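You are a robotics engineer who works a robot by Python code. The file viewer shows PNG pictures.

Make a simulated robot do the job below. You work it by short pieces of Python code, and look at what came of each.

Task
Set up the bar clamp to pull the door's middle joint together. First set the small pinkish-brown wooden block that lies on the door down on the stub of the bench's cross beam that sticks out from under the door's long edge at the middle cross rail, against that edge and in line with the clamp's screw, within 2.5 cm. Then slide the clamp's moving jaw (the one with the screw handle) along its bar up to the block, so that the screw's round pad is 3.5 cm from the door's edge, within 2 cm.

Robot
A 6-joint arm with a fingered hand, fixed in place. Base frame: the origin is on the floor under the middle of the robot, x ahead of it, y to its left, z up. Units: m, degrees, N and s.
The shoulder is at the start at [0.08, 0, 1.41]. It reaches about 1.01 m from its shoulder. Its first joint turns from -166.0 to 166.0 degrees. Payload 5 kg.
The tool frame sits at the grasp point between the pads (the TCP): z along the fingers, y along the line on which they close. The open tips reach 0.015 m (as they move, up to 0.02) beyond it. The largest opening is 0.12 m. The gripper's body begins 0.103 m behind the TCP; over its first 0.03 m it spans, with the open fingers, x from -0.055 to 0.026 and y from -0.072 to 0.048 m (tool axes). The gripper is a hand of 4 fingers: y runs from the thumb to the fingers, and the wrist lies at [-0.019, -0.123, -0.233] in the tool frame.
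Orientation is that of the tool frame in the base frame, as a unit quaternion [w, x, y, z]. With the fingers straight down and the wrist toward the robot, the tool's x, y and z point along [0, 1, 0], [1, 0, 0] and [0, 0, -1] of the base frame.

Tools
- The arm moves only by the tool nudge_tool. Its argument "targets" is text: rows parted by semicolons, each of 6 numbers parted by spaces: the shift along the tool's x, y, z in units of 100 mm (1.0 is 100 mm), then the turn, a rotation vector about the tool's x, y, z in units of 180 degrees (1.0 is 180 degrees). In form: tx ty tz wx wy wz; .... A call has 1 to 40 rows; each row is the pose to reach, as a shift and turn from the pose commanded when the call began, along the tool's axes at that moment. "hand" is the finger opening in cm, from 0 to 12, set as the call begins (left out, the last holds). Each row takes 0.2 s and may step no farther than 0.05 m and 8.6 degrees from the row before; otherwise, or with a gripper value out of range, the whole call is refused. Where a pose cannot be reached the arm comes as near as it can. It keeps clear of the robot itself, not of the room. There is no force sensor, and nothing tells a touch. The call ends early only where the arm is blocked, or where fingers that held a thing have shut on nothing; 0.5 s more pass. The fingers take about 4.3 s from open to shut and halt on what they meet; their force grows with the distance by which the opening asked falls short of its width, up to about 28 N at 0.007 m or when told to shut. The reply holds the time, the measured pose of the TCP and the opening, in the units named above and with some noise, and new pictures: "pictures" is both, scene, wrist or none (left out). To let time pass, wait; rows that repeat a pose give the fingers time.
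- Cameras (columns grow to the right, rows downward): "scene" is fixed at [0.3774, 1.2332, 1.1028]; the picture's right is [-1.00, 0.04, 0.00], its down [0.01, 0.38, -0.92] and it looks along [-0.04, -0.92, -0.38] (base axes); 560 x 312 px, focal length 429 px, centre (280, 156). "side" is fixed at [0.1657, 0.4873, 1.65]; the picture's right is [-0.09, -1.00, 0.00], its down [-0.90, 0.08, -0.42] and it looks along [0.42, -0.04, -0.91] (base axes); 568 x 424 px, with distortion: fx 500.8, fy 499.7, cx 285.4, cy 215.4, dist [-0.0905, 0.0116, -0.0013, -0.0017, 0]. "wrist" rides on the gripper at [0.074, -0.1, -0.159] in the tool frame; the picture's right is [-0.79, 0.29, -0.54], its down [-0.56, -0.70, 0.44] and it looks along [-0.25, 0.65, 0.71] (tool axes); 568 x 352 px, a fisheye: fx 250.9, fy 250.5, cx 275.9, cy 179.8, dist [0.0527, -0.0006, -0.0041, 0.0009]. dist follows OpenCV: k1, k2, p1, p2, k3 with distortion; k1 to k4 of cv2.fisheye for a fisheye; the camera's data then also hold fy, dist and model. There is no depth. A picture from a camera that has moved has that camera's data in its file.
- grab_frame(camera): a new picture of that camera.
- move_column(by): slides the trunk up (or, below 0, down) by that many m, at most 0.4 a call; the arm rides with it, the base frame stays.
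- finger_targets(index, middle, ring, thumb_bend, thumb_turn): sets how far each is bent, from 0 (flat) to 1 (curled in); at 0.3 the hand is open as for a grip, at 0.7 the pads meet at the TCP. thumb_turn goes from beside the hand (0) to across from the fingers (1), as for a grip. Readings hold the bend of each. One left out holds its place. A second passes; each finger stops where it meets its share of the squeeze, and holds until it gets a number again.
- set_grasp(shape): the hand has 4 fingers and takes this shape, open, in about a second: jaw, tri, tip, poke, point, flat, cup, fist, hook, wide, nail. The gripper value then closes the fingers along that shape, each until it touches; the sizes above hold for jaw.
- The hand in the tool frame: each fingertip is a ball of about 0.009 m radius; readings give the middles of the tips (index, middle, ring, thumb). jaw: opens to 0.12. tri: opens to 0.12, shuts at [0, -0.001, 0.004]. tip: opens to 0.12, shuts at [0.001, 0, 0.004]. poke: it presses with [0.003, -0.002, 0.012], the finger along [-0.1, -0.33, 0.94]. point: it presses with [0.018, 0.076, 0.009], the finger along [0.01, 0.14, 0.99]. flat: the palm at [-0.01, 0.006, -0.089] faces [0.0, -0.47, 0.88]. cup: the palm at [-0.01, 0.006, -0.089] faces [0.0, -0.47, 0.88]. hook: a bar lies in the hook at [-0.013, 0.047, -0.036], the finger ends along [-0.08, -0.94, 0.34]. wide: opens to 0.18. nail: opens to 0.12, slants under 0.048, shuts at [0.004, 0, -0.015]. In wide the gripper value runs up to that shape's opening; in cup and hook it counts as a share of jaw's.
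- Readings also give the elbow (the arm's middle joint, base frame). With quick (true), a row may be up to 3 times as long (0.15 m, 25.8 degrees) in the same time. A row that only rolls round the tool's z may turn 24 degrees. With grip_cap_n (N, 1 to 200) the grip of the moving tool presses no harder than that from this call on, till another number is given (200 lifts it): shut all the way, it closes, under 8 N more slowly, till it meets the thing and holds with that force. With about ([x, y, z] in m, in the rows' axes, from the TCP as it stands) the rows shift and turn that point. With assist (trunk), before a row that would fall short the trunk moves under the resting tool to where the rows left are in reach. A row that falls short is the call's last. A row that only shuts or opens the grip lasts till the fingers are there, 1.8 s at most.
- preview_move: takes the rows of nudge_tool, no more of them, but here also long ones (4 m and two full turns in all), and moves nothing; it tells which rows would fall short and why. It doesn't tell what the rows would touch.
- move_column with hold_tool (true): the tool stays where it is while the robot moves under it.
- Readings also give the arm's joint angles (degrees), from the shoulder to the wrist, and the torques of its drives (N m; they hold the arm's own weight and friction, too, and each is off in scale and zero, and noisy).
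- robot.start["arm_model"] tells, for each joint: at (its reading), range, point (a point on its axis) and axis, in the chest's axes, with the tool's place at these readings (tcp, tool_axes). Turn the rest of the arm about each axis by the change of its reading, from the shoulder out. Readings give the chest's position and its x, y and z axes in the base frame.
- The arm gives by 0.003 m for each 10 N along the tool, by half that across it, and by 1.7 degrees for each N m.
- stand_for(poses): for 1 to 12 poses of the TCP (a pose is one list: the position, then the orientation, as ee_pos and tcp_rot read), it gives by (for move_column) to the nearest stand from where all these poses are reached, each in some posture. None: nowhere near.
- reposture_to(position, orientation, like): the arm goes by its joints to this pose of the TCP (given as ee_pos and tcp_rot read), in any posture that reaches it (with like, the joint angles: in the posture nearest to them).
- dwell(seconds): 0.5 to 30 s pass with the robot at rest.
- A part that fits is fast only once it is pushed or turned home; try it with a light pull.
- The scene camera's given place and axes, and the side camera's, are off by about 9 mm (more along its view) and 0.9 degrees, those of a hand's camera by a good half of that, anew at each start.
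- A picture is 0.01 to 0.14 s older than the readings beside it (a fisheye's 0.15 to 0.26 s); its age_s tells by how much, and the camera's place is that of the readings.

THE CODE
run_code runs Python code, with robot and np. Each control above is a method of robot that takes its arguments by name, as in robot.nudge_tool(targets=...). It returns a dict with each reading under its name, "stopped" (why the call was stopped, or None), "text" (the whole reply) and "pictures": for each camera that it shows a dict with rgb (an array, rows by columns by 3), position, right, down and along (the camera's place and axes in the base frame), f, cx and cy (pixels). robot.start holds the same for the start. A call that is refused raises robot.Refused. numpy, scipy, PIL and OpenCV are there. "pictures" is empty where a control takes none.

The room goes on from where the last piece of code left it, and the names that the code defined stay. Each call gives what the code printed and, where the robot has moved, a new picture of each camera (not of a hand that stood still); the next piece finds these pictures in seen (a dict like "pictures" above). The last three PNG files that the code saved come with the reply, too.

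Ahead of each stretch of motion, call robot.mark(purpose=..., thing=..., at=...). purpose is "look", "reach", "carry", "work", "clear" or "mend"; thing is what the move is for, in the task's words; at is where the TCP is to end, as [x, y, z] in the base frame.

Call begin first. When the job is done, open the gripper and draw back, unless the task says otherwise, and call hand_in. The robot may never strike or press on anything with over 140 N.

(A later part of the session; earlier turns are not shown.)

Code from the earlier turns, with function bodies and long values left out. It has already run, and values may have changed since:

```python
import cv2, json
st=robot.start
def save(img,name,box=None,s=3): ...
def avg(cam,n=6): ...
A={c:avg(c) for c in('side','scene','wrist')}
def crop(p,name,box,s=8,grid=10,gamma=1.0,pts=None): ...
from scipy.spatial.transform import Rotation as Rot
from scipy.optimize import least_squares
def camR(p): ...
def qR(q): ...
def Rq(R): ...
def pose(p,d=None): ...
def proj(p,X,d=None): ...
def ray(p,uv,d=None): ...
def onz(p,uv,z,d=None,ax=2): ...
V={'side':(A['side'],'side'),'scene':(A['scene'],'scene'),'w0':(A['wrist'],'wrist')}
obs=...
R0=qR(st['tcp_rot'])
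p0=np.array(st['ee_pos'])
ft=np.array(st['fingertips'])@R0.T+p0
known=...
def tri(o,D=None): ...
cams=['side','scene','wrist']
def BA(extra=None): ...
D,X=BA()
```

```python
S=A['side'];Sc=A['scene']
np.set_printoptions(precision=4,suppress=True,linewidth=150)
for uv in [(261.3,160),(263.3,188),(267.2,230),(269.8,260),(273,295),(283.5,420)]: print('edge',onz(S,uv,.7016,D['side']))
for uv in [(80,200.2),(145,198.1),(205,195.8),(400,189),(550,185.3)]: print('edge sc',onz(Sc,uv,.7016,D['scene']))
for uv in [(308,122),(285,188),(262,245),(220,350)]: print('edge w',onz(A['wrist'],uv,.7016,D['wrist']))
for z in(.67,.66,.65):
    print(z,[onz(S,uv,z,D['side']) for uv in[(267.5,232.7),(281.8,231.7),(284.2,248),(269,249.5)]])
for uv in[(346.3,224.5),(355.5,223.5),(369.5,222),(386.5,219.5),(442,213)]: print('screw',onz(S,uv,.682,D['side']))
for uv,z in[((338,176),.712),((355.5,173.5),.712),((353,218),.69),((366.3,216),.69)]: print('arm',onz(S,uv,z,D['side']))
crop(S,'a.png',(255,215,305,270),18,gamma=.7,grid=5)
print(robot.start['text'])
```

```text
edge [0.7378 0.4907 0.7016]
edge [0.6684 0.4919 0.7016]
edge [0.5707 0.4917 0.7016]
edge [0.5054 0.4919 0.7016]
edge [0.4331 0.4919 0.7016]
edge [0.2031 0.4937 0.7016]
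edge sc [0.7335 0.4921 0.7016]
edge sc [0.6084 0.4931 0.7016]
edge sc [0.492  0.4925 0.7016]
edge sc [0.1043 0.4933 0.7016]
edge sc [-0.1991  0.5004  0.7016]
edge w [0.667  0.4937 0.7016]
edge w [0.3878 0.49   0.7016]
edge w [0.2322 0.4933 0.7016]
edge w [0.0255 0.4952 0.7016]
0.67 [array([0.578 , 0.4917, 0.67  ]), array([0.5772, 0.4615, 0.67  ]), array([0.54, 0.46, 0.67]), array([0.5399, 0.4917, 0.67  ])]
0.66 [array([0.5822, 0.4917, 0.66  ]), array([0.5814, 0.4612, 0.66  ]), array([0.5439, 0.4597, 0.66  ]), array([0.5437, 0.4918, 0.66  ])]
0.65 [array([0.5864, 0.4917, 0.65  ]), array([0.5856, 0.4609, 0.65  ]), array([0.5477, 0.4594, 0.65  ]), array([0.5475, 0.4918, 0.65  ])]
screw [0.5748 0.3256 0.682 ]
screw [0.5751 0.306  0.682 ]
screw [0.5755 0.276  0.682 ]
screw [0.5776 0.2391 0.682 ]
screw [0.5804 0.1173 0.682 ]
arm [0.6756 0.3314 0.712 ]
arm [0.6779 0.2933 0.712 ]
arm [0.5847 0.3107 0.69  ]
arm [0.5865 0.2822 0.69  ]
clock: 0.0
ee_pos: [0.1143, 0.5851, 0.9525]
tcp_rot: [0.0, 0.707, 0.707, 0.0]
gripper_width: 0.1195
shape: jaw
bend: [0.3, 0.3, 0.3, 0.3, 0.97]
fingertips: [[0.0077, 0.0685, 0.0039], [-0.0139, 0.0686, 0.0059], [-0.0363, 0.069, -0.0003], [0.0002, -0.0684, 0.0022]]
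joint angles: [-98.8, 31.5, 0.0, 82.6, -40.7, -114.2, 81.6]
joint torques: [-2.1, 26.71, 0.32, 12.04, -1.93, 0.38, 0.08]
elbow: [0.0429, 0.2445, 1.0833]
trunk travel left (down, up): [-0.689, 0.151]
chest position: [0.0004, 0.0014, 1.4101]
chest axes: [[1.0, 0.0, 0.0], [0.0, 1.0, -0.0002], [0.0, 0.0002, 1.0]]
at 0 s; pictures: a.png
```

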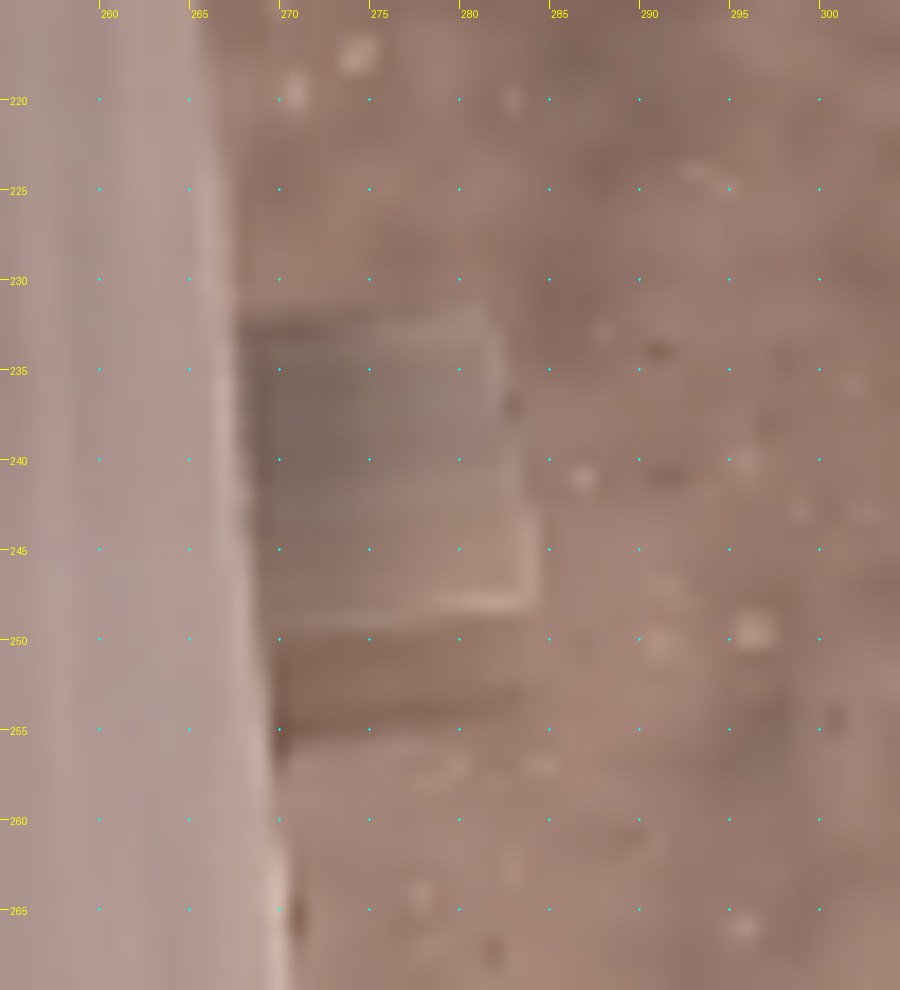

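```python
AM=st['arm_model']
def fk(q,cz):
    R=np.eye(3);t=np.zeros(3);pts=[]
    for i in range(7):
        a=np.array(AM['axis'][i]);p=np.array(AM['point'][i]); pts.append(R@p+t)
        if np.linalg.norm(a)<.5: continue
        Ri=Rot.from_rotvec(a/np.linalg.norm(a)*np.radians(q[i]-AM['at'][i])).as_matrix()
        t=R@(p-Ri@p)+t; R=R@Ri
    o=np.array([0,0.001,cz])
    return R@np.array(AM['tcp'])+t+o, R@np.array(AM['tool_axes']).T, np.array(pts)+o
def ik(p,R,cz,q0):
    idx=[0,1,3,4,5,6]; lo=np.array(AM['range'])[idx,0]; hi=np.array(AM['range'])[idx,1]
    def full(x): q=np.zeros(7);q[idx]=x;return q
    def f(x):
        a,b,_=fk(full(x),cz); return np.r_[(a-p)*10,Rot.from_matrix(b@R.T).as_rotvec()]
    s=least_squares(f,np.clip(np.array(q0)[idx],lo+.01,hi-.01),bounds=(lo,hi)); return full(s.x),np.linalg.norm(s.fun)
Rdown=np.array([[0,1,0],[1,0,0],[0,0,-1.]]).T
def Rx(a): return Rot.from_euler('x',a,degrees=True).as_matrix()
def Ry(a): return Rot.from_euler('y',a,degrees=True).as_matrix()
def Rz(a): return Rot.from_euler('z',a,degrees=True).as_matrix()
q0=st['joint angles']
for tilt in(20,25,30):
  Rg=Rx(tilt)@Rdown
  print(tilt,Rg[:,2],robot.stand_for(poses=[[.521,.748,.733]+Rq(Rg),[.566,.47,.69]+Rq(Rg)])['text'])
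  for cz in(1.15,1.08,1.02):
    for p in([.521,.748,.733],[.566,.47,.69]):
        q,e=ik(np.array(p),Rg,cz,q0); print('  ',cz,np.round(q),round(e,3),fk(q,cz)[2][[3,4,5]].round(2).tolist())
Rj=Rz(90)@Rdown
for cz in(1.15,1.08):
    for p in([.64,.305,.71],[.64,.44,.71],[.64,.305,.8]):
        q,e=ik(np.array(p),Rj,cz,q0); print('jaw',cz,np.round(q),round(e,3),fk(q,cz)[2][[3,4,5]].round(2).tolist())
```

```text
20 [ 0.      0.342  -0.9397] by: None
   1.15 [-64.  69.   0.  12. -33. -51.  85.] 0.002 [[0.25, 0.35, 1.04], [0.3, 0.44, 0.98], [0.4, 0.65, 0.95]]
   1.15 [-46.  23.   0.  92. -14. -76.  51.] 0.0 [[0.22, 0.14, 0.79], [0.3, 0.22, 0.8], [0.44, 0.37, 0.9]]
   1.08 [-64.  63.   0.  35. -27. -67.  74.] 0.0 [[0.25, 0.34, 0.93], [0.3, 0.44, 0.91], [0.4, 0.65, 0.95]]
   1.08 [-46.  27.   0.  98. -14. -86.  48.] 0.0 [[0.23, 0.16, 0.74], [0.31, 0.24, 0.77], [0.44, 0.37, 0.9]]
   1.02 [-64.  65.   0.  41. -26. -74.  71.] 0.0 [[0.25, 0.35, 0.89], [0.3, 0.45, 0.88], [0.4, 0.65, 0.95]]
   1.02 [-46.  32.   0. 102. -14. -94.  46.] 0.0 [[0.25, 0.18, 0.69], [0.33, 0.25, 0.74], [0.44, 0.37, 0.9]]
25 [ 0.      0.4226 -0.9063] by: -0.4
   1.15 [-63.  58.   0.  33. -28. -56.  80.] 0.0 [[0.24, 0.33, 0.97], [0.29, 0.43, 0.93], [0.4, 0.63, 0.94]]
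   1.15 [-44.  21.   0.  94. -11. -73.  52.] 0.0 [[0.21, 0.13, 0.78], [0.29, 0.21, 0.79], [0.44, 0.35, 0.89]]
   1.08 [-63.  58.   0.  44. -25. -66.  74.] 0.0 [[0.24, 0.33, 0.9], [0.3, 0.43, 0.89], [0.4, 0.63, 0.94]]
   1.08 [-44.  25.   0. 100. -10. -83.  50.] 0.0 [[0.23, 0.15, 0.73], [0.31, 0.22, 0.76], [0.44, 0.35, 0.89]]
   1.02 [-63.  61.   0.  49. -24. -73.  71.] 0.0 [[0.25, 0.33, 0.86], [0.3, 0.44, 0.86], [0.4, 0.63, 0.94]]
   1.02 [-44.  30.   0. 104. -10. -91.  48.] 0.0 [[0.25, 0.16, 0.69], [0.32, 0.24, 0.73], [0.44, 0.35, 0.89]]
30 [ 0.     0.5   -0.866] by: -0.4
   1.15 [-63.  53.   0.  41. -25. -55.  80.] 0.0 [[0.24, 0.31, 0.94], [0.29, 0.41, 0.91], [0.4, 0.61, 0.93]]
   1.15 [-43.  19.   0.  95.  -7. -69.  53.] 0.0 [[0.2, 0.12, 0.78], [0.29, 0.19, 0.79], [0.44, 0.34, 0.88]]
   1.08 [-63.  54.   0.  51. -23. -65.  75.] 0.0 [[0.24, 0.31, 0.87], [0.3, 0.42, 0.86], [0.4, 0.61, 0.93]]
   1.08 [-43.  23.   0. 102.  -7. -79.  51.] 0.0 [[0.22, 0.13, 0.72], [0.3, 0.21, 0.75], [0.44, 0.34, 0.88]]
   1.02 [-63.  57.   0.  55. -22. -71.  72.] 0.0 [[0.25, 0.32, 0.83], [0.3, 0.43, 0.84], [0.4, 0.61, 0.93]]
   1.02 [-43.  27.   0. 106.  -7. -88.  50.] 0.0 [[0.24, 0.15, 0.68], [0.32, 0.22, 0.72], [0.44, 0.34, 0.88]]
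jaw 1.15 [-17.  37.   0.  75.  35. -98. -63.] 0.0 [[0.35, 0.08, 0.85], [0.46, 0.12, 0.86], [0.66, 0.18, 0.94]]
jaw 1.15 [-29.  46.   0.  58.  32. -85. -59.] 0.0 [[0.36, 0.15, 0.9], [0.46, 0.21, 0.89], [0.66, 0.32, 0.94]]
jaw 1.15 [ -17.   42.    0.   81.   37. -107.  -56.] 0.0 [[0.37, 0.09, 0.88], [0.48, 0.12, 0.9], [0.66, 0.18, 1.03]]
jaw 1.08 [ -17.   41.    0.   80.   37. -105.  -58.] 0.0 [[0.36, 0.09, 0.8], [0.47, 0.12, 0.82], [0.66, 0.18, 0.94]]
jaw 1.08 [-29.  49.   0.  64.  32. -93. -54.] 0.0 [[0.37, 0.16, 0.84], [0.47, 0.22, 0.85], [0.66, 0.32, 0.94]]
jaw 1.08 [ -17.   48.    0.   84.   39. -113.  -51.] 0.0 [[0.39, 0.1, 0.84], [0.49, 0.13, 0.88], [0.66, 0.18, 1.03]]
at 0 s; pictures: scene, wrist, side
```

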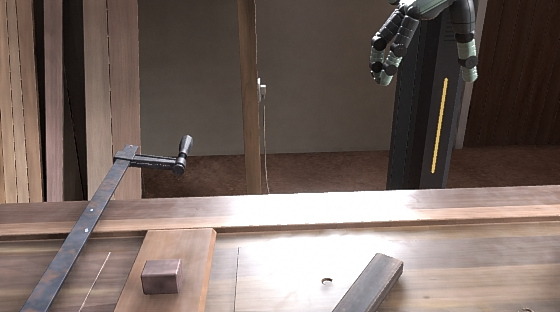

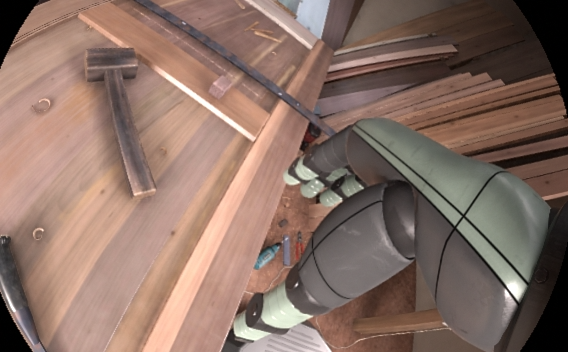

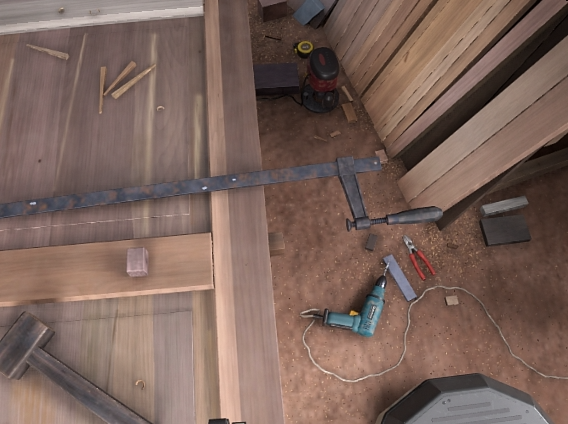

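```python
from scipy.spatial.transform import Slerp
cmd={'p':np.array(st['ee_pos']),'R':qR(st['tcp_rot'])}
def mkrows(wps,step=.04,astep=7.5):
    p,R=cmd['p'],cmd['R'];out=[]
    for w in wps:
        p1=np.array(w[0],float);R1=w[1] if w[1] is not None else R; sp=w[2] if len(w)>2 else step
        rv=Rot.from_matrix(R.T@R1).as_rotvec()
        n=max(1,int(np.ceil(np.linalg.norm(p1-p)/sp-1e-6)),int(np.ceil(np.degrees(np.linalg.norm(rv))/astep)))
        for i in range(1,n+1): out.append((p+(p1-p)*i/n,R@Rot.from_rotvec(rv*i/n).as_matrix()))
        p,R=p1,R1
    return out
def txt(out):
    return '; '.join(' '.join('%.5f'%v for v in np.r_[cmd['R'].T@(p-cmd['p'])*10,Rot.from_matrix(cmd['R'].T@R).as_rotvec()/np.pi]) for p,R in out)
def show(r):
    for k in('stopped','clock','ee_pos','tcp_rot','gripper_width','bend','fingertips','joint angles','joint torques','chest position'): print(k,r.get(k))
def go(wps,**kw):
    global last
    out=mkrows(wps); r=robot.nudge_tool(targets=txt(out),**kw); last=r
    if r['stopped'] is None and np.linalg.norm(np.array(r['ee_pos'])-out[-1][0])<.012: cmd['p'],cmd['R']=out[-1]
    else: print('SHORT',r['text']); cmd['p'],cmd['R']=np.array(r['ee_pos']),qR(r['tcp_rot'])
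    show(r); print('cmd',cmd['p'],'rows',len(out)); return r
def prev(wps): print(robot.preview_move(targets=txt(mkrows(wps)))['text'])
Rg=Rx(25)@Rdown
w=[([.44,.665,.87],Rg)]
prev(w)
robot.mark(purpose='reach',thing='small pinkish-brown wooden block',at=[.521,.748,.733])
r=robot.set_grasp(shape='tip'); show(r)
tipimg=avg('scene',3); crop(tipimg,'a.png',(350,0,500,100),7,gamma=0.7)
```

```text
every row is in reach
fingertips at the last pose, as now bent (base frame): [[0.509, 0.673, 0.871], [0.51, 0.654, 0.861], [0.51, 0.632, 0.856], [0.372, 0.665, 0.869]]
stopped None
clock 0.9
ee_pos [0.1141, 0.5851, 0.9525]
tcp_rot [0.0, 0.707, 0.707, 0.0]
gripper_width 0.1163
bend [0.32, 0.9, 0.94, 0.3, 0.97]
fingertips [[0.0004, 0.0635, 0.0047], [-0.0125, -0.0036, -0.0496], [-0.0321, -0.0077, -0.0631], [0.0007, -0.0694, 0.0021]]
joint angles [-98.8, 31.5, 0.0, 82.6, -40.7, -114.2, 81.6]
joint torques [-1.92, 26.91, 0.48, 12.07, -1.78, 0.43, 0.04]
chest position [0.0003, 0.0014, 1.4101]
at 1 s; pictures: scene, wrist, side, a.png
```

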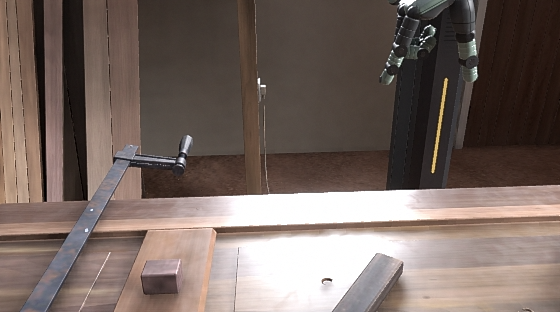

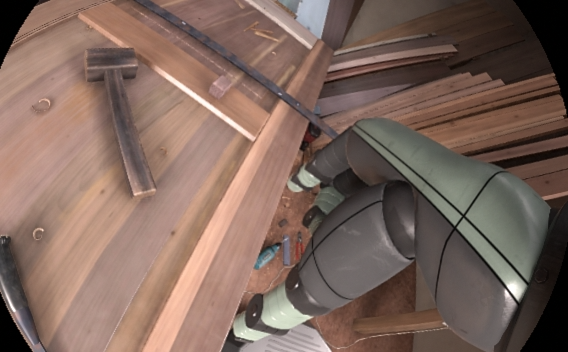

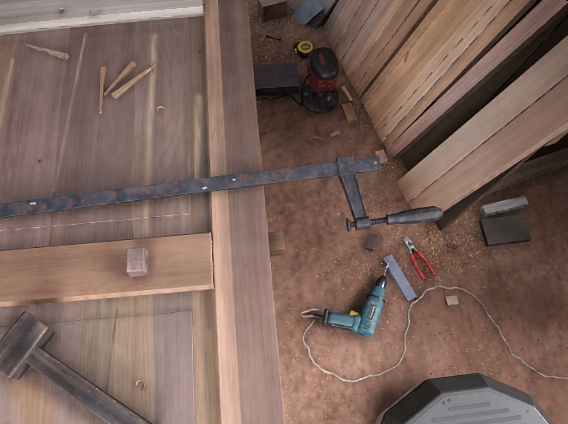

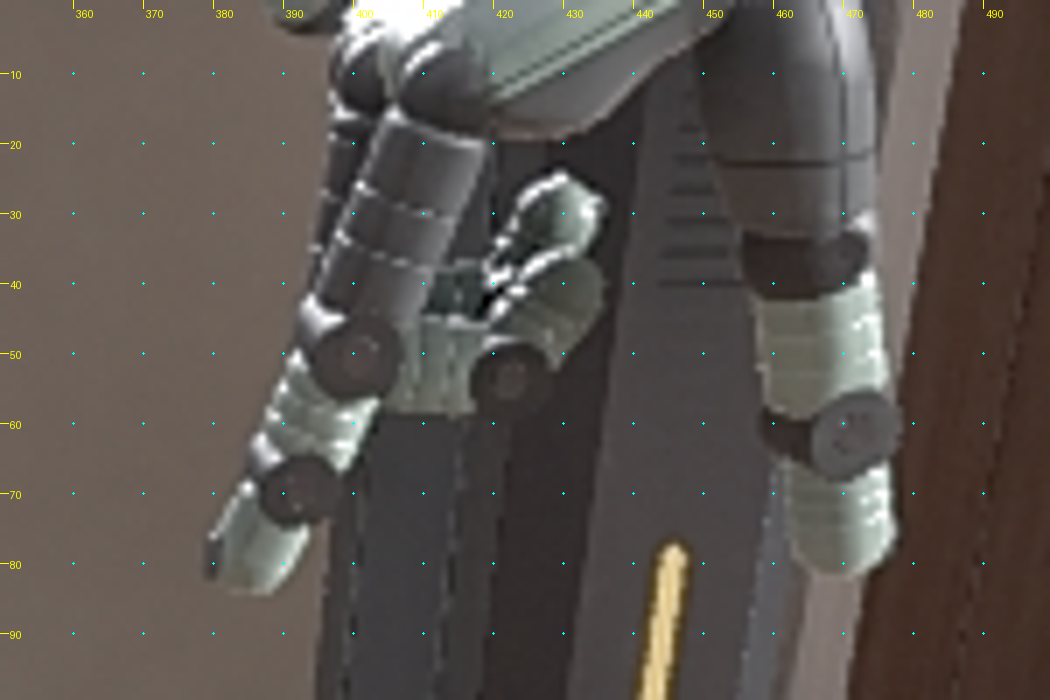

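```python
r=go(w,hand=8.0)
W1={c:avg(c,4) for c in('side','scene','wrist')}; r1=r
r=robot.move_column(by=-0.27,hold_tool=True); show(r)
```

```text
stopped None
clock 3.4
ee_pos [0.4397, 0.6651, 0.8704]
tcp_rot [-0.154, 0.689, 0.691, 0.153]
gripper_width 0.0806
bend [0.43, 0.93, 0.95, 0.44, 1.0]
fingertips [[0.0004, 0.0492, 0.0052], [-0.0116, -0.0041, -0.0554], [-0.0333, -0.0078, -0.0649], [0.0, -0.0503, 0.0048]]
joint angles [-66.5, 33.3, 0.0, 60.2, -28.8, -59.6, 82.1]
joint torques [-2.26, 28.91, 0.4, 14.83, -1.48, 1.1, 0.07]
chest position [-0.0011, -0.0002, 1.4112]
cmd [0.44  0.665 0.87 ] rows 9
stopped None
clock 7.7
ee_pos [0.4423, 0.6661, 0.8721]
tcp_rot [-0.154, 0.69, 0.69, 0.154]
gripper_width 0.0806
bend [0.43, 0.93, 0.95, 0.44, 1.0]
fingertips [[0.0004, 0.0492, 0.0052], [-0.0116, -0.0041, -0.0554], [-0.0333, -0.0078, -0.0649], [0.0, -0.0503, 0.0048]]
joint angles [-66.5, 45.0, 0.0, 85.7, -24.6, -93.0, 65.2]
joint torques [-2.0, 31.31, 0.41, 11.98, -1.0, 1.32, 0.06]
chest position [0.0007, -0.0002, 1.1434]
at 8 s; pictures: scene, wrist, side
```

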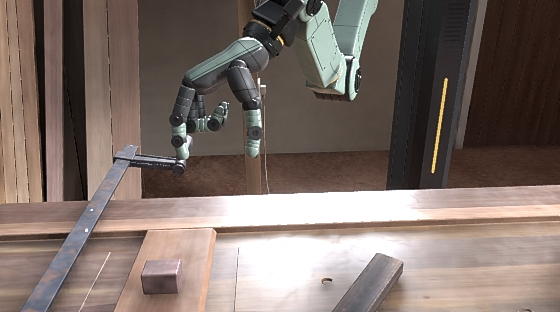

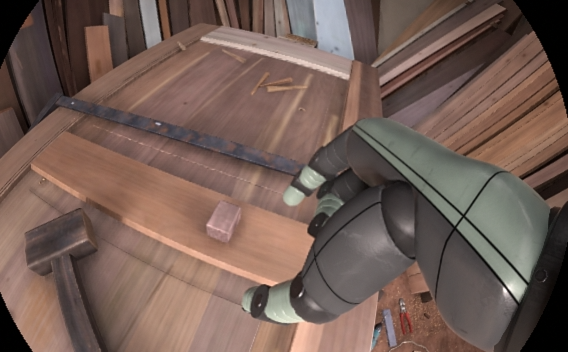

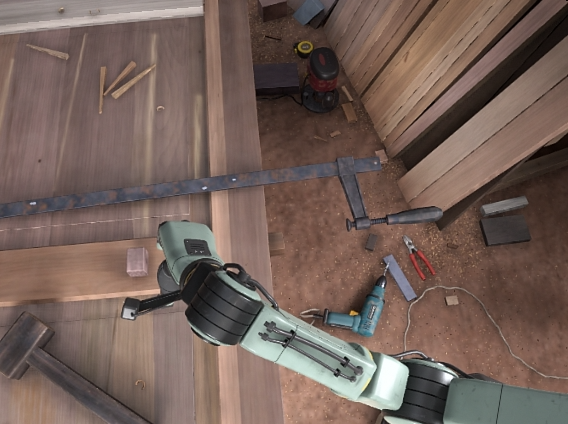

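```python
r2=r
W2={c:avg(c,5) for c in('side','scene','wrist')}
def tips(r): return np.array(r['fingertips'])@qR(r['tcp_rot']).T+np.array(r['ee_pos'])
g=robot.grab_frame(camera='wrist'); print(g.keys()); print(g['text'])
allp=np.array(list(X.values()))
print(proj(W2['scene'],tips(r2),D['scene']),proj(W2['wrist'],tips(r2),D['wrist']))
for n in X: print(n,proj(W2['wrist'],X[n],D['wrist']).round(1))
crop(W2['scene'],'a.png',(160,90,280,180),9,gamma=.7,pts=proj(W2['scene'],tips(r2),D['scene']))
crop(W2['wrist'],'b.png',(190,170,320,330),7,gamma=.8,pts=proj(W2['wrist'],np.r_[allp,tips(r2)],D['wrist']))
crop(W2['wrist'],'c.png',(20,80,200,200),7,gamma=.7,pts=proj(W2['wrist'],np.r_[allp,tips(r2)],D['wrist']))
```

```text
dict_keys(['stopped', 'text', 'taken', 'pictures'])
taken
[[182.2403 152.7057]
 [219.1822 110.7697]
 [222.8897 106.4727]
 [251.6886 150.2308]] [[293.8089 192.4249]
 [343.5229 224.6825]
 [375.4938 240.6593]
 [258.9473 294.5256]]
spot1 [[158.4 122.4]]
spot2 [[326.6 179.6]]
spot3 [[358.8 184.8]]
rivet [[477.9 224.7]]
pad [[448.6 274.2]]
railF [[319.8 226.5]]
railN [[303.8 288.2]]
railNb [[301.8 294.4]]
b++ [[221. 198.]]
b+- [[240.3 205. ]]
b-- [[227.4 230.4]]
b-+ [[207.7 222.4]]
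bb-+ [[208.1 232.4]]
bb-- [[227.9 241. ]]
shav [[156.2 371.2]]
pan1 [[300.1 198.5]]
fl1 [[378.  294.7]]
fl2 [[392.4 345.4]]
sl++ [[452.1 206.6]]
sl-+ [[452.4 222.9]]
sl+- [[463.5 210.9]]
at 8 s; pictures: a.png, b.png, c.png
```

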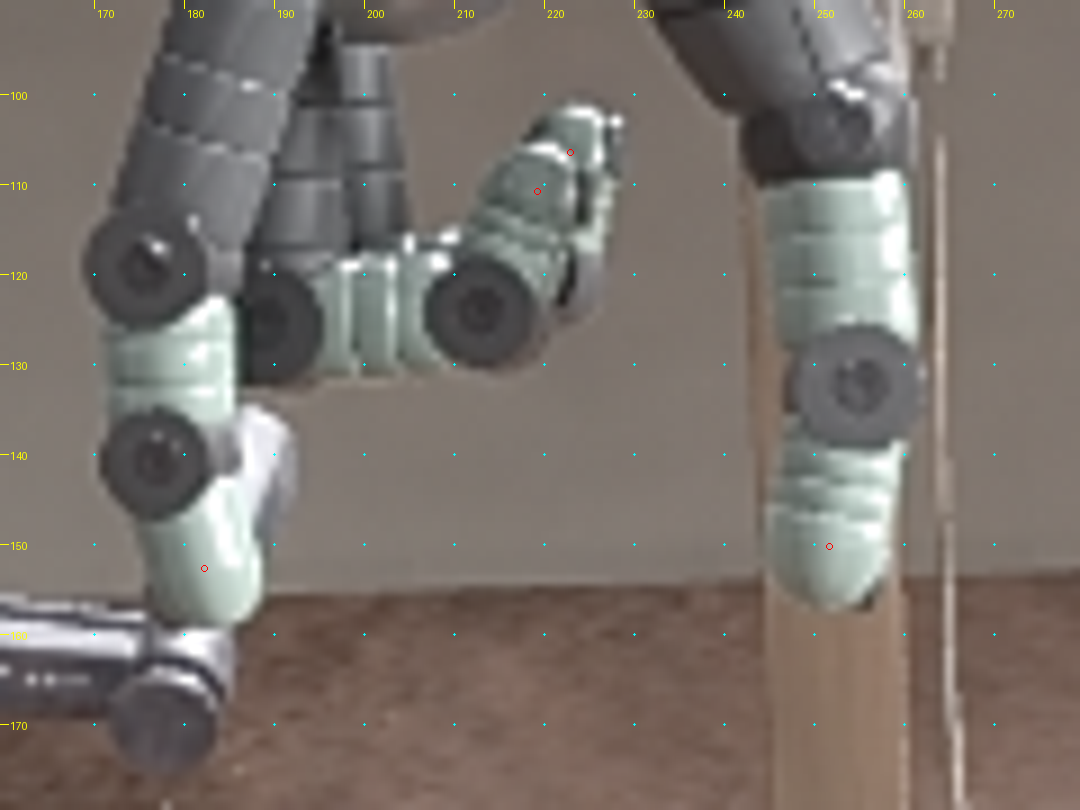

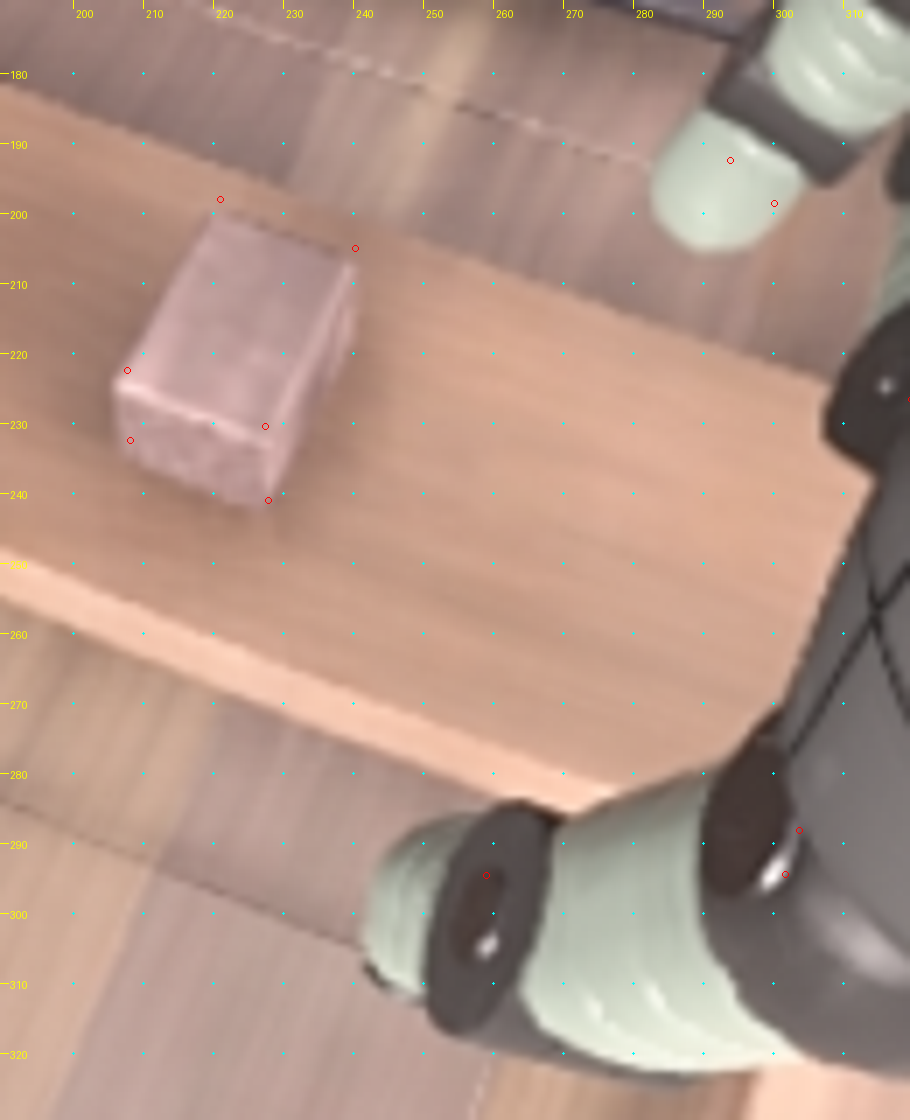

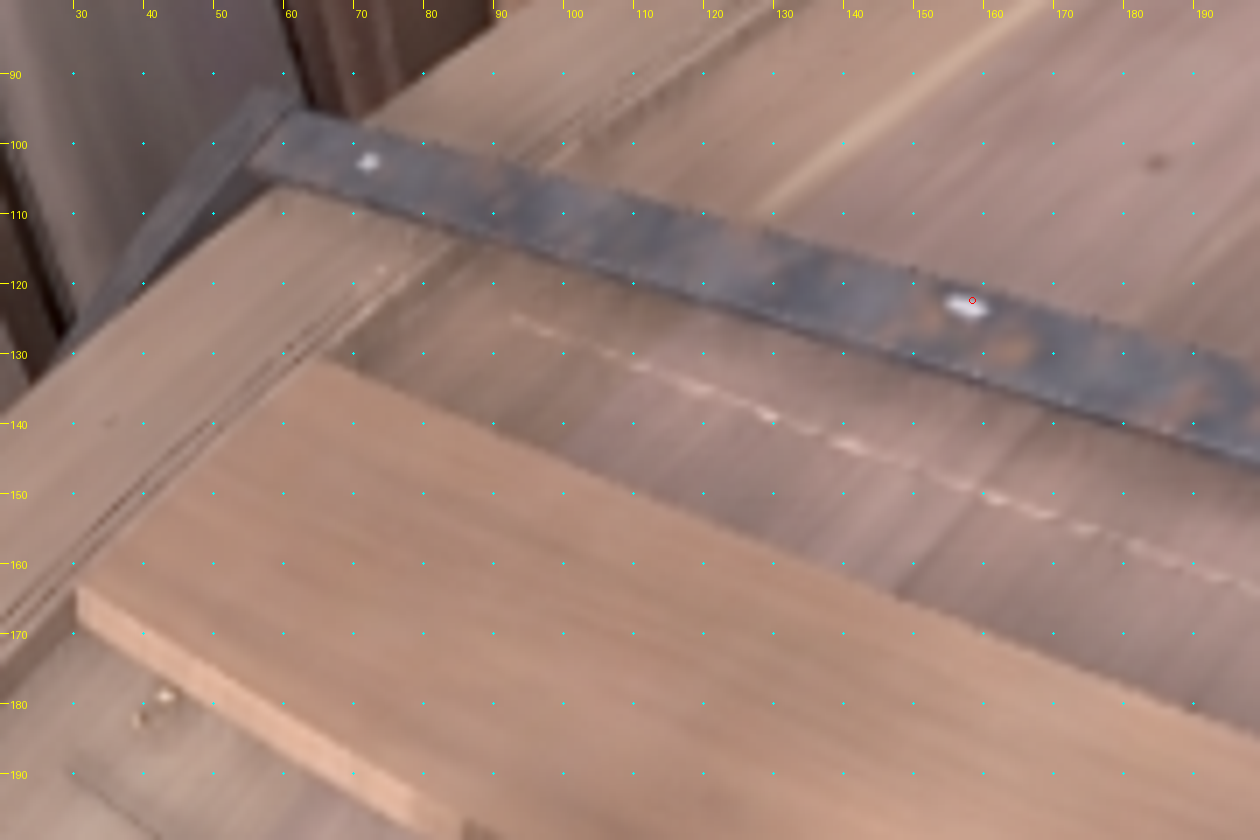

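```python
def avg(cam,n=6):
    ps=[robot.grab_frame(camera=cam)['pictures'][cam] for i in range(n)]
    q=dict(ps[-1])
    for k in('rgb','position','right','down','along'): q[k]=np.mean([np.asarray(p[k],float) for p in ps],0)
    return q
W2['wrist']=avg('wrist',6)
V['w2']=(W2['wrist'],'wrist')
for n,uv in {'spot1':(157.7,123.2),'b++':(220.3,199.8),'b+-':(239.8,206.8),'b--':(227.7,232.3),'b-+':(206.8,224),'bb-+':(207.3,234.2),'bb--':(227.5,242.8)}.items(): obs[n]['w2']=uv
T2=tips(r2)
known+=[('scene',T2[0],(182.4,153.1),.8),('scene',T2[3],(251.9,150.6),.8),('w2',T2[0],(291.8,196.3),1.2)]
D,X=BA()
```

```text
side [-1.7 -0.2 11.8] [-0.3  -0.22  0.41]
scene [ 0.2  2.9 -5.2] [-0.57  0.35  0.92]
wrist [-2.8 -4.3  6.4] [ 0.12 -0.11 -0.26]
spot1 [0.6726 0.9778 0.7179] [3.4 3.  4.3] {'side': [0.0, 0.0], 'w0': [-0.1, -0.0], 'w2': [0.1, -0.1]}
spot2 [0.674  0.6158 0.713 ] [2.1 1.7 2.3] {'side': [-0.1, 0.2], 'scene': [-0.2, -0.1], 'w0': [0.0, 0.2]}
spot3 [0.6866 0.5528 0.7158] [2.3 1.8 2.5] {'side': [0.0, 0.1], 'scene': [-0.1, -0.0], 'w0': [0.0, 0.0]}
rivet [0.6959 0.2504 0.7191] [3.5 3.4 4.3] {'side': [-0.0, -0.1], 'scene': [0.2, 0.1]}
pad [0.5735 0.3272 0.6842] [2.6 3.  3.8] {'side': [-0.0, -0.0], 'scene': [0.0, 0.0]}
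railF [0.5762 0.6074 0.7028] [1.7 1.7 1.9] {'side': [0.1, 0.0], 'scene': [0.0, 0.1], 'w0': [0.1, -0.1]}
railN [0.4666 0.6082 0.7027] [1.4 1.7 1.9] {'side': [0.0, -0.2], 'scene': [0.1, -0.0], 'w0': [-0.1, -0.0]}
railNb [0.4602 0.6069 0.6926] [1.4 1.8 2.1] {'side': [0.3, 0.1], 'scene': [0.0, 0.0], 'w0': [-0.2, -0.5]}
b++ [0.5434 0.7669 0.7348] [1.3 1.4 1.8] {'side': [0.1, 0.3], 'scene': [-0.0, -0.1], 'w0': [-0.4, 0.1], 'w2': [0.1, -0.3]}
b+- [0.5437 0.7355 0.7345] [1.3 1.3 1.7] {'side': [-0.2, 0.1], 'scene': [0.1, 0.1], 'w0': [0.2, 0.2], 'w2': [0.1, -0.2]}
b-- [0.4973 0.7353 0.7343] [1.2 1.4 1.7] {'side': [-0.1, -0.2], 'scene': [0.1, 0.1], 'w0': [1.1, 0.5], 'w2': [-0.3, -0.0]}
b-+ [0.4975 0.7668 0.7342] [1.2 1.4 1.7] {'side': [0.1, 0.1], 'scene': [-0.1, -0.0], 'w0': [-0.2, -0.2], 'w2': [0.1, 0.1]}
bb-+ [0.4979 0.7685 0.702 ] [1.3 1.4 1.9] {'side': [0.1, -0.5], 'scene': [0.3, -0.0], 'w0': [-0.7, 0.1], 'w2': [0.1, -0.1]}
bb-- [0.4949 0.7342 0.7062] [2.  1.5 3.5] {'side': [-0.1, -0.0], 'w0': [0.1, 0.1], 'w2': [-0.0, -0.0]}
shav [0.2903 0.7491 0.6961] [1.4 1.8 1.9] {'side': [-0.3, -0.2], 'scene': [-0.2, -0.2], 'w0': [-0.2, 0.6]}
pan1 [0.6268 0.6518 0.6927] [1.8 1.7 2.3] {'side': [0.0, -0.1], 'scene': [0.1, 0.1], 'w0': [0.2, -0.2]}
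fl1 [0.7822 0.1391 0.0164] [ 7.1  6.3 11.8] {'side': [-0.2, -0.0], 'w0': [0.2, 0.2]}
fl2 [0.5653 0.0357 0.0154] [ 5.6  7.  11.5] {'side': [0.1, 0.1], 'w0': [-0.1, -0.2]}
sl++ [0.7127 0.3318 0.7254] [3.2 2.9 3.7] {'side': [-0.0, -0.0], 'scene': [0.0, 0.0]}
sl-+ [0.6734 0.3329 0.7186] [3.1 2.9 3.7] {'side': [0.0, 0.2], 'scene': [-0.2, -0.1]}
sl+- [0.7132 0.2977 0.7255] [3.4 3.1 4. ] {'side': [-0.0, -0.1], 'scene': [0.1, 0.0]}
scene [1.3 0.5]
scene [0.2 0.8]
w0 [-0.   0.1]
w0 [-2.1  0.6]
w0 [-0.2  2.1]
scene [-0.6 -0.2]
scene [-0.3 -0.1]
w2 [ 1.3 -2.4]
at 8 s; pictures: none, as the robot has not moved
```

```python
cmd['p']=np.array(r2['ee_pos'])*.5+cmd['p']*.5
pg=np.array([.521,.749,.7265])
robot.mark(purpose='reach',thing='small pinkish-brown wooden block',at=pg.tolist())
w=[([.508,.735,.79],Rg,.035),(pg+[0,-.001,.035],Rg,.02),(pg,Rg,.012)]
prev(w)
r=go(w); r3=r
W3={c:avg(c,4) for c in('side','scene','wrist')}
print(tips(r3))
allp=np.array(list(X.values()))
crop(W3['scene'],'a.png',(100,215,230,312),8,gamma=.8,pts=proj(W3['scene'],tips(r3),D['scene']))
crop(W3['wrist'],'b.png',(210,170,340,330),6,gamma=.8,pts=proj(W3['wrist'],np.r_[allp,tips(r3)],D['wrist']))
```

```text
every row is in reach
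fingertips at the last pose, as now bent (base frame): [[0.57, 0.751, 0.721], [0.517, 0.715, 0.771], [0.513, 0.691, 0.771], [0.471, 0.75, 0.722]]
stopped None
clock 9.9
ee_pos [0.5211, 0.7491, 0.7261]
tcp_rot [-0.154, 0.689, 0.691, 0.153]
gripper_width 0.0806
bend [0.43, 0.93, 0.95, 0.44, 1.0]
fingertips [[0.0004, 0.0492, 0.0052], [-0.0116, -0.0041, -0.0554], [-0.0333, -0.0078, -0.0649], [0.0, -0.0503, 0.0048]]
joint angles [-63.3, 58.5, 0.0, 32.4, -27.7, -55.8, 80.2]
joint torques [-2.43, 37.62, 0.44, 14.87, -1.42, 1.03, 0.12]
chest position [0.0007, -0.0002, 1.1435]
cmd [0.521  0.749  0.7265] rows 9
[[0.5703 0.7518 0.7215]
 [0.5171 0.7151 0.7714]
 [0.5135 0.6914 0.7708]
 [0.4708 0.751  0.7218]]
at 10 s; pictures: scene, wrist, side, a.png, b.png
```

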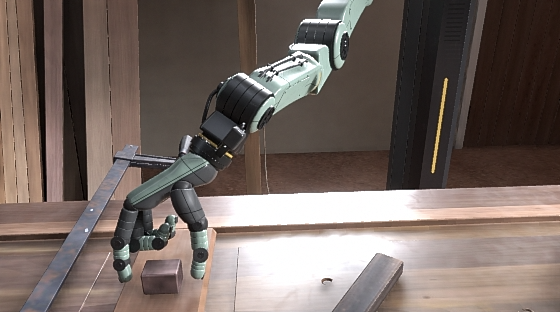

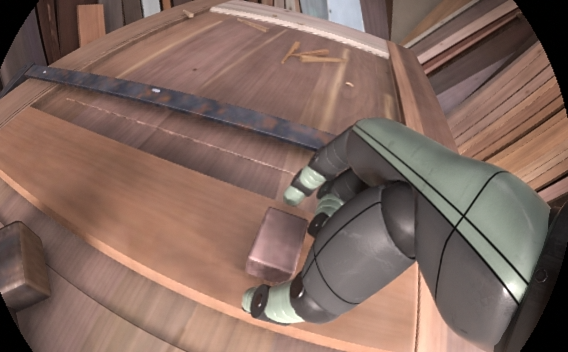

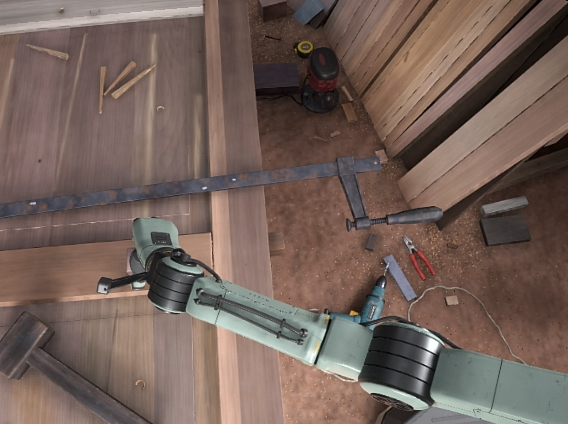

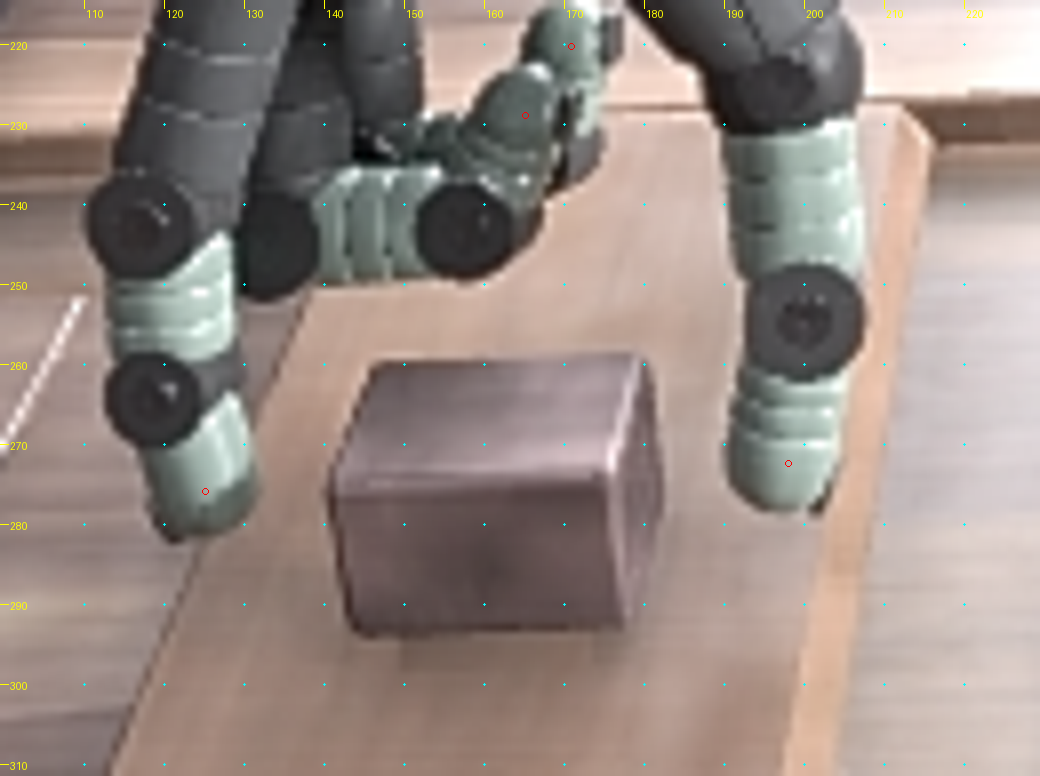

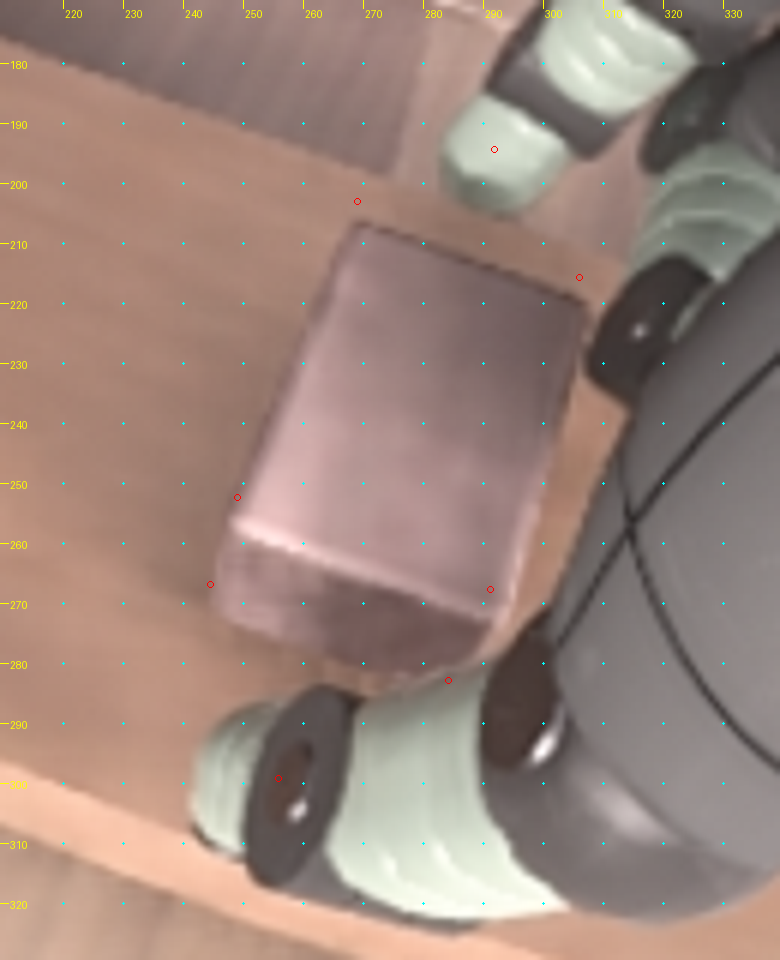

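```python
V['w3']=(W3['wrist'],'wrist')
for n,uv in {'b++':(268.8,206.8),'b+-':(306.8,219.8),'b--':(292.7,272.2),'b-+':(248.8,256.5),'bb-+':(244.5,271.5)}.items(): obs[n]['w3']=uv
def blob(p,uv,r=6):
    u,v=int(round(uv[0])),int(round(uv[1])); g=np.asarray(p['rgb'],float)[v-r:v+r+1,u-r:u+r+1,2]
    w=np.clip(g-(g.max()+np.median(g))/2,0,None); yy,xx=np.mgrid[-r:r+1,-r:r+1]; return (u+(w*xx).sum()/w.sum(),v+(w*yy).sum()/w.sum())
obs['spot1']['w3']=blob(W3['wrist'],(156,90)); print(obs['spot1'])
T3=tips(r3)
known+=[('scene',T3[0],(124.7,274.7),.8),('scene',T3[3],(197.2,271.6),.8)]
D,X=BA()
r=go([(cmd['p'],None)],hand=0,grip_cap_n=12); r4=r
W4={c:avg(c,4) for c in('side','scene','wrist')}
print(tips(r4))
crop(W4['scene'],'a.png',(100,215,230,312),8,gamma=.8,pts=proj(W4['scene'],tips(r4),D['scene']))
crop(W4['wrist'],'b.png',(210,170,340,330),6,gamma=.8)
```

```text
{'side': (32.5, 202.9), 'w0': (183.4, 22.8), 'w2': (157.7, 123.2), 'w3': (np.float64(156.0962582538518), np.float64(90.11239911958914))}
side [-2.9 -1.3  9.3] [-0.38  0.03  0.26]
scene [ 1.5  2.6 -5.6] [-0.62  0.26  0.61]
wrist [-2.7 -5.7  8. ] [-0.22 -0.01 -0.78]
spot1 [0.6752 0.9791 0.7092] [3.  2.6 3.1] {'side': [0.1, 0.0], 'w0': [-0.3, -0.4], 'w2': [0.5, 0.3], 'w3': [-0.1, -0.1]}
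spot2 [0.675  0.6136 0.709 ] [1.7 1.5 1.8] {'side': [-0.1, 0.3], 'scene': [-0.2, -0.0], 'w0': [0.2, 0.2]}
spot3 [0.688  0.5504 0.7118] [1.9 1.7 2. ] {'side': [-0.1, 0.2], 'scene': [-0.1, -0.0], 'w0': [0.2, 0.1]}
rivet [0.6986 0.2455 0.7145] [3.1 3.2 3.8] {'side': [-0.0, -0.1], 'scene': [0.1, 0.1]}
pad [0.5748 0.3228 0.6801] [2.3 2.7 3.4] {'side': [-0.0, -0.1], 'scene': [0.1, 0.0]}
railF [0.5765 0.6051 0.6996] [1.4 1.5 1.5] {'side': [-0.1, 0.0], 'scene': [0.1, 0.0], 'w0': [0.3, -0.2]}
railN [0.4664 0.6057 0.6997] [1.2 1.5 1.5] {'side': [-0.0, -0.2], 'scene': [0.1, 0.1], 'w0': [-0.1, 0.2]}
railNb [0.4598 0.6043 0.6898] [1.2 1.6 1.7] {'side': [0.3, 0.1], 'scene': [-0.0, 0.0], 'w0': [-0.2, -0.3]}
b++ [0.543  0.7655 0.7316] [0.9 0.9 1.3] {'side': [-0.1, 0.4], 'scene': [-0.0, 0.1], 'w0': [-0.3, -0.4], 'w2': [-0.0, 0.4], 'w3': [0.3, -0.3]}
b+- [0.5436 0.7335 0.7314] [0.9 1.  1.3] {'side': [-0.1, 0.0], 'scene': [0.1, 0.0], 'w0': [0.5, -0.1], 'w2': [0.2, 0.8], 'w3': [-0.2, -0.3]}
b-- [0.4969 0.7327 0.7316] [0.9 1.  1.4] {'side': [0.2, -0.2], 'scene': [0.1, -0.2], 'w0': [1.5, 0.3], 'w2': [0.0, 1.1], 'w3': [-0.5, -0.3]}
b-+ [0.4969 0.7652 0.7314] [0.9 1.  1.3] {'side': [-0.1, 0.2], 'scene': [-0.1, 0.1], 'w0': [-0.2, -0.7], 'w2': [-0.2, 0.9], 'w3': [0.3, -0.2]}
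bb-+ [0.4968 0.7664 0.6986] [1.  1.  1.5] {'side': [0.1, -0.2], 'scene': [0.6, -0.0], 'w0': [-0.7, -0.1], 'w2': [-0.1, 1.0], 'w3': [0.2, -0.9]}
bb-- [0.4961 0.7326 0.7011] [2.1 1.4 3.4] {'side': [-0.1, -0.5], 'w0': [0.0, -0.1], 'w2': [-0.1, 0.4]}
shav [0.2887 0.7466 0.6942] [1.2 1.5 1.7] {'side': [-0.2, -0.1], 'scene': [-0.3, -0.2], 'w0': [-0.5, 0.6]}
pan1 [0.6274 0.6495 0.6887] [1.5 1.5 1.8] {'side': [0.0, -0.0], 'scene': [0.2, 0.2], 'w0': [0.3, -0.3]}
fl1 [0.7808 0.1316 0.0152] [ 7.   5.8 11.6] {'side': [-0.1, 0.0], 'w0': [0.2, 0.0]}
fl2 [0.5628 0.0284 0.0177] [ 5.4  6.7 11.4] {'side': [0.2, 0.1], 'w0': [-0.2, -0.3]}
sl++ [0.7152 0.3276 0.721 ] [2.8 2.7 3.3] {'side': [-0.0, -0.0], 'scene': [0.0, 0.0]}
sl-+ [0.6755 0.3287 0.7143] [2.7 2.7 3.3] {'side': [0.0, 0.2], 'scene': [-0.2, -0.1]}
sl+- [0.7158 0.2933 0.721 ] [3.  2.9 3.5] {'side': [-0.0, -0.1], 'scene': [0.1, 0.0]}
scene [1.5 1.4]
scene [0.4 1.3]
w0 [-0.5  0.3]
w0 [-2.7  0.9]
w0 [-0.8  2.7]
scene [-0.7 -0.8]
scene [-0.5 -0.3]
w2 [ 0.6 -2.1]
scene [-0.2  0.2]
scene [0.1 0.1]
stopped None
clock 12.2
ee_pos [0.521, 0.7493, 0.7263]
tcp_rot [-0.153, 0.69, 0.691, 0.154]
gripper_width 0.0442
bend [0.55, 0.97, 0.99, 0.55, 1.0]
fingertips [[-0.0001, 0.0302, 0.0052], [-0.011, -0.0045, -0.0638], [-0.0324, -0.0076, -0.0718], [-0.0002, -0.0335, 0.0027]]
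joint angles [-63.3, 58.5, 0.0, 32.4, -27.7, -55.8, 80.2]
joint torques [-1.84, 38.39, 0.37, 14.8, -1.25, 1.06, 0.05]
chest position [0.0007, -0.0001, 1.1435]
cmd [0.521  0.749  0.7265] rows 1
[[0.5512 0.7514 0.7216]
 [0.5165 0.7123 0.7794]
 [0.5134 0.6895 0.7776]
 [0.4875 0.7502 0.7237]]
at 12 s; pictures: scene, wrist, side, a.png, b.png
```

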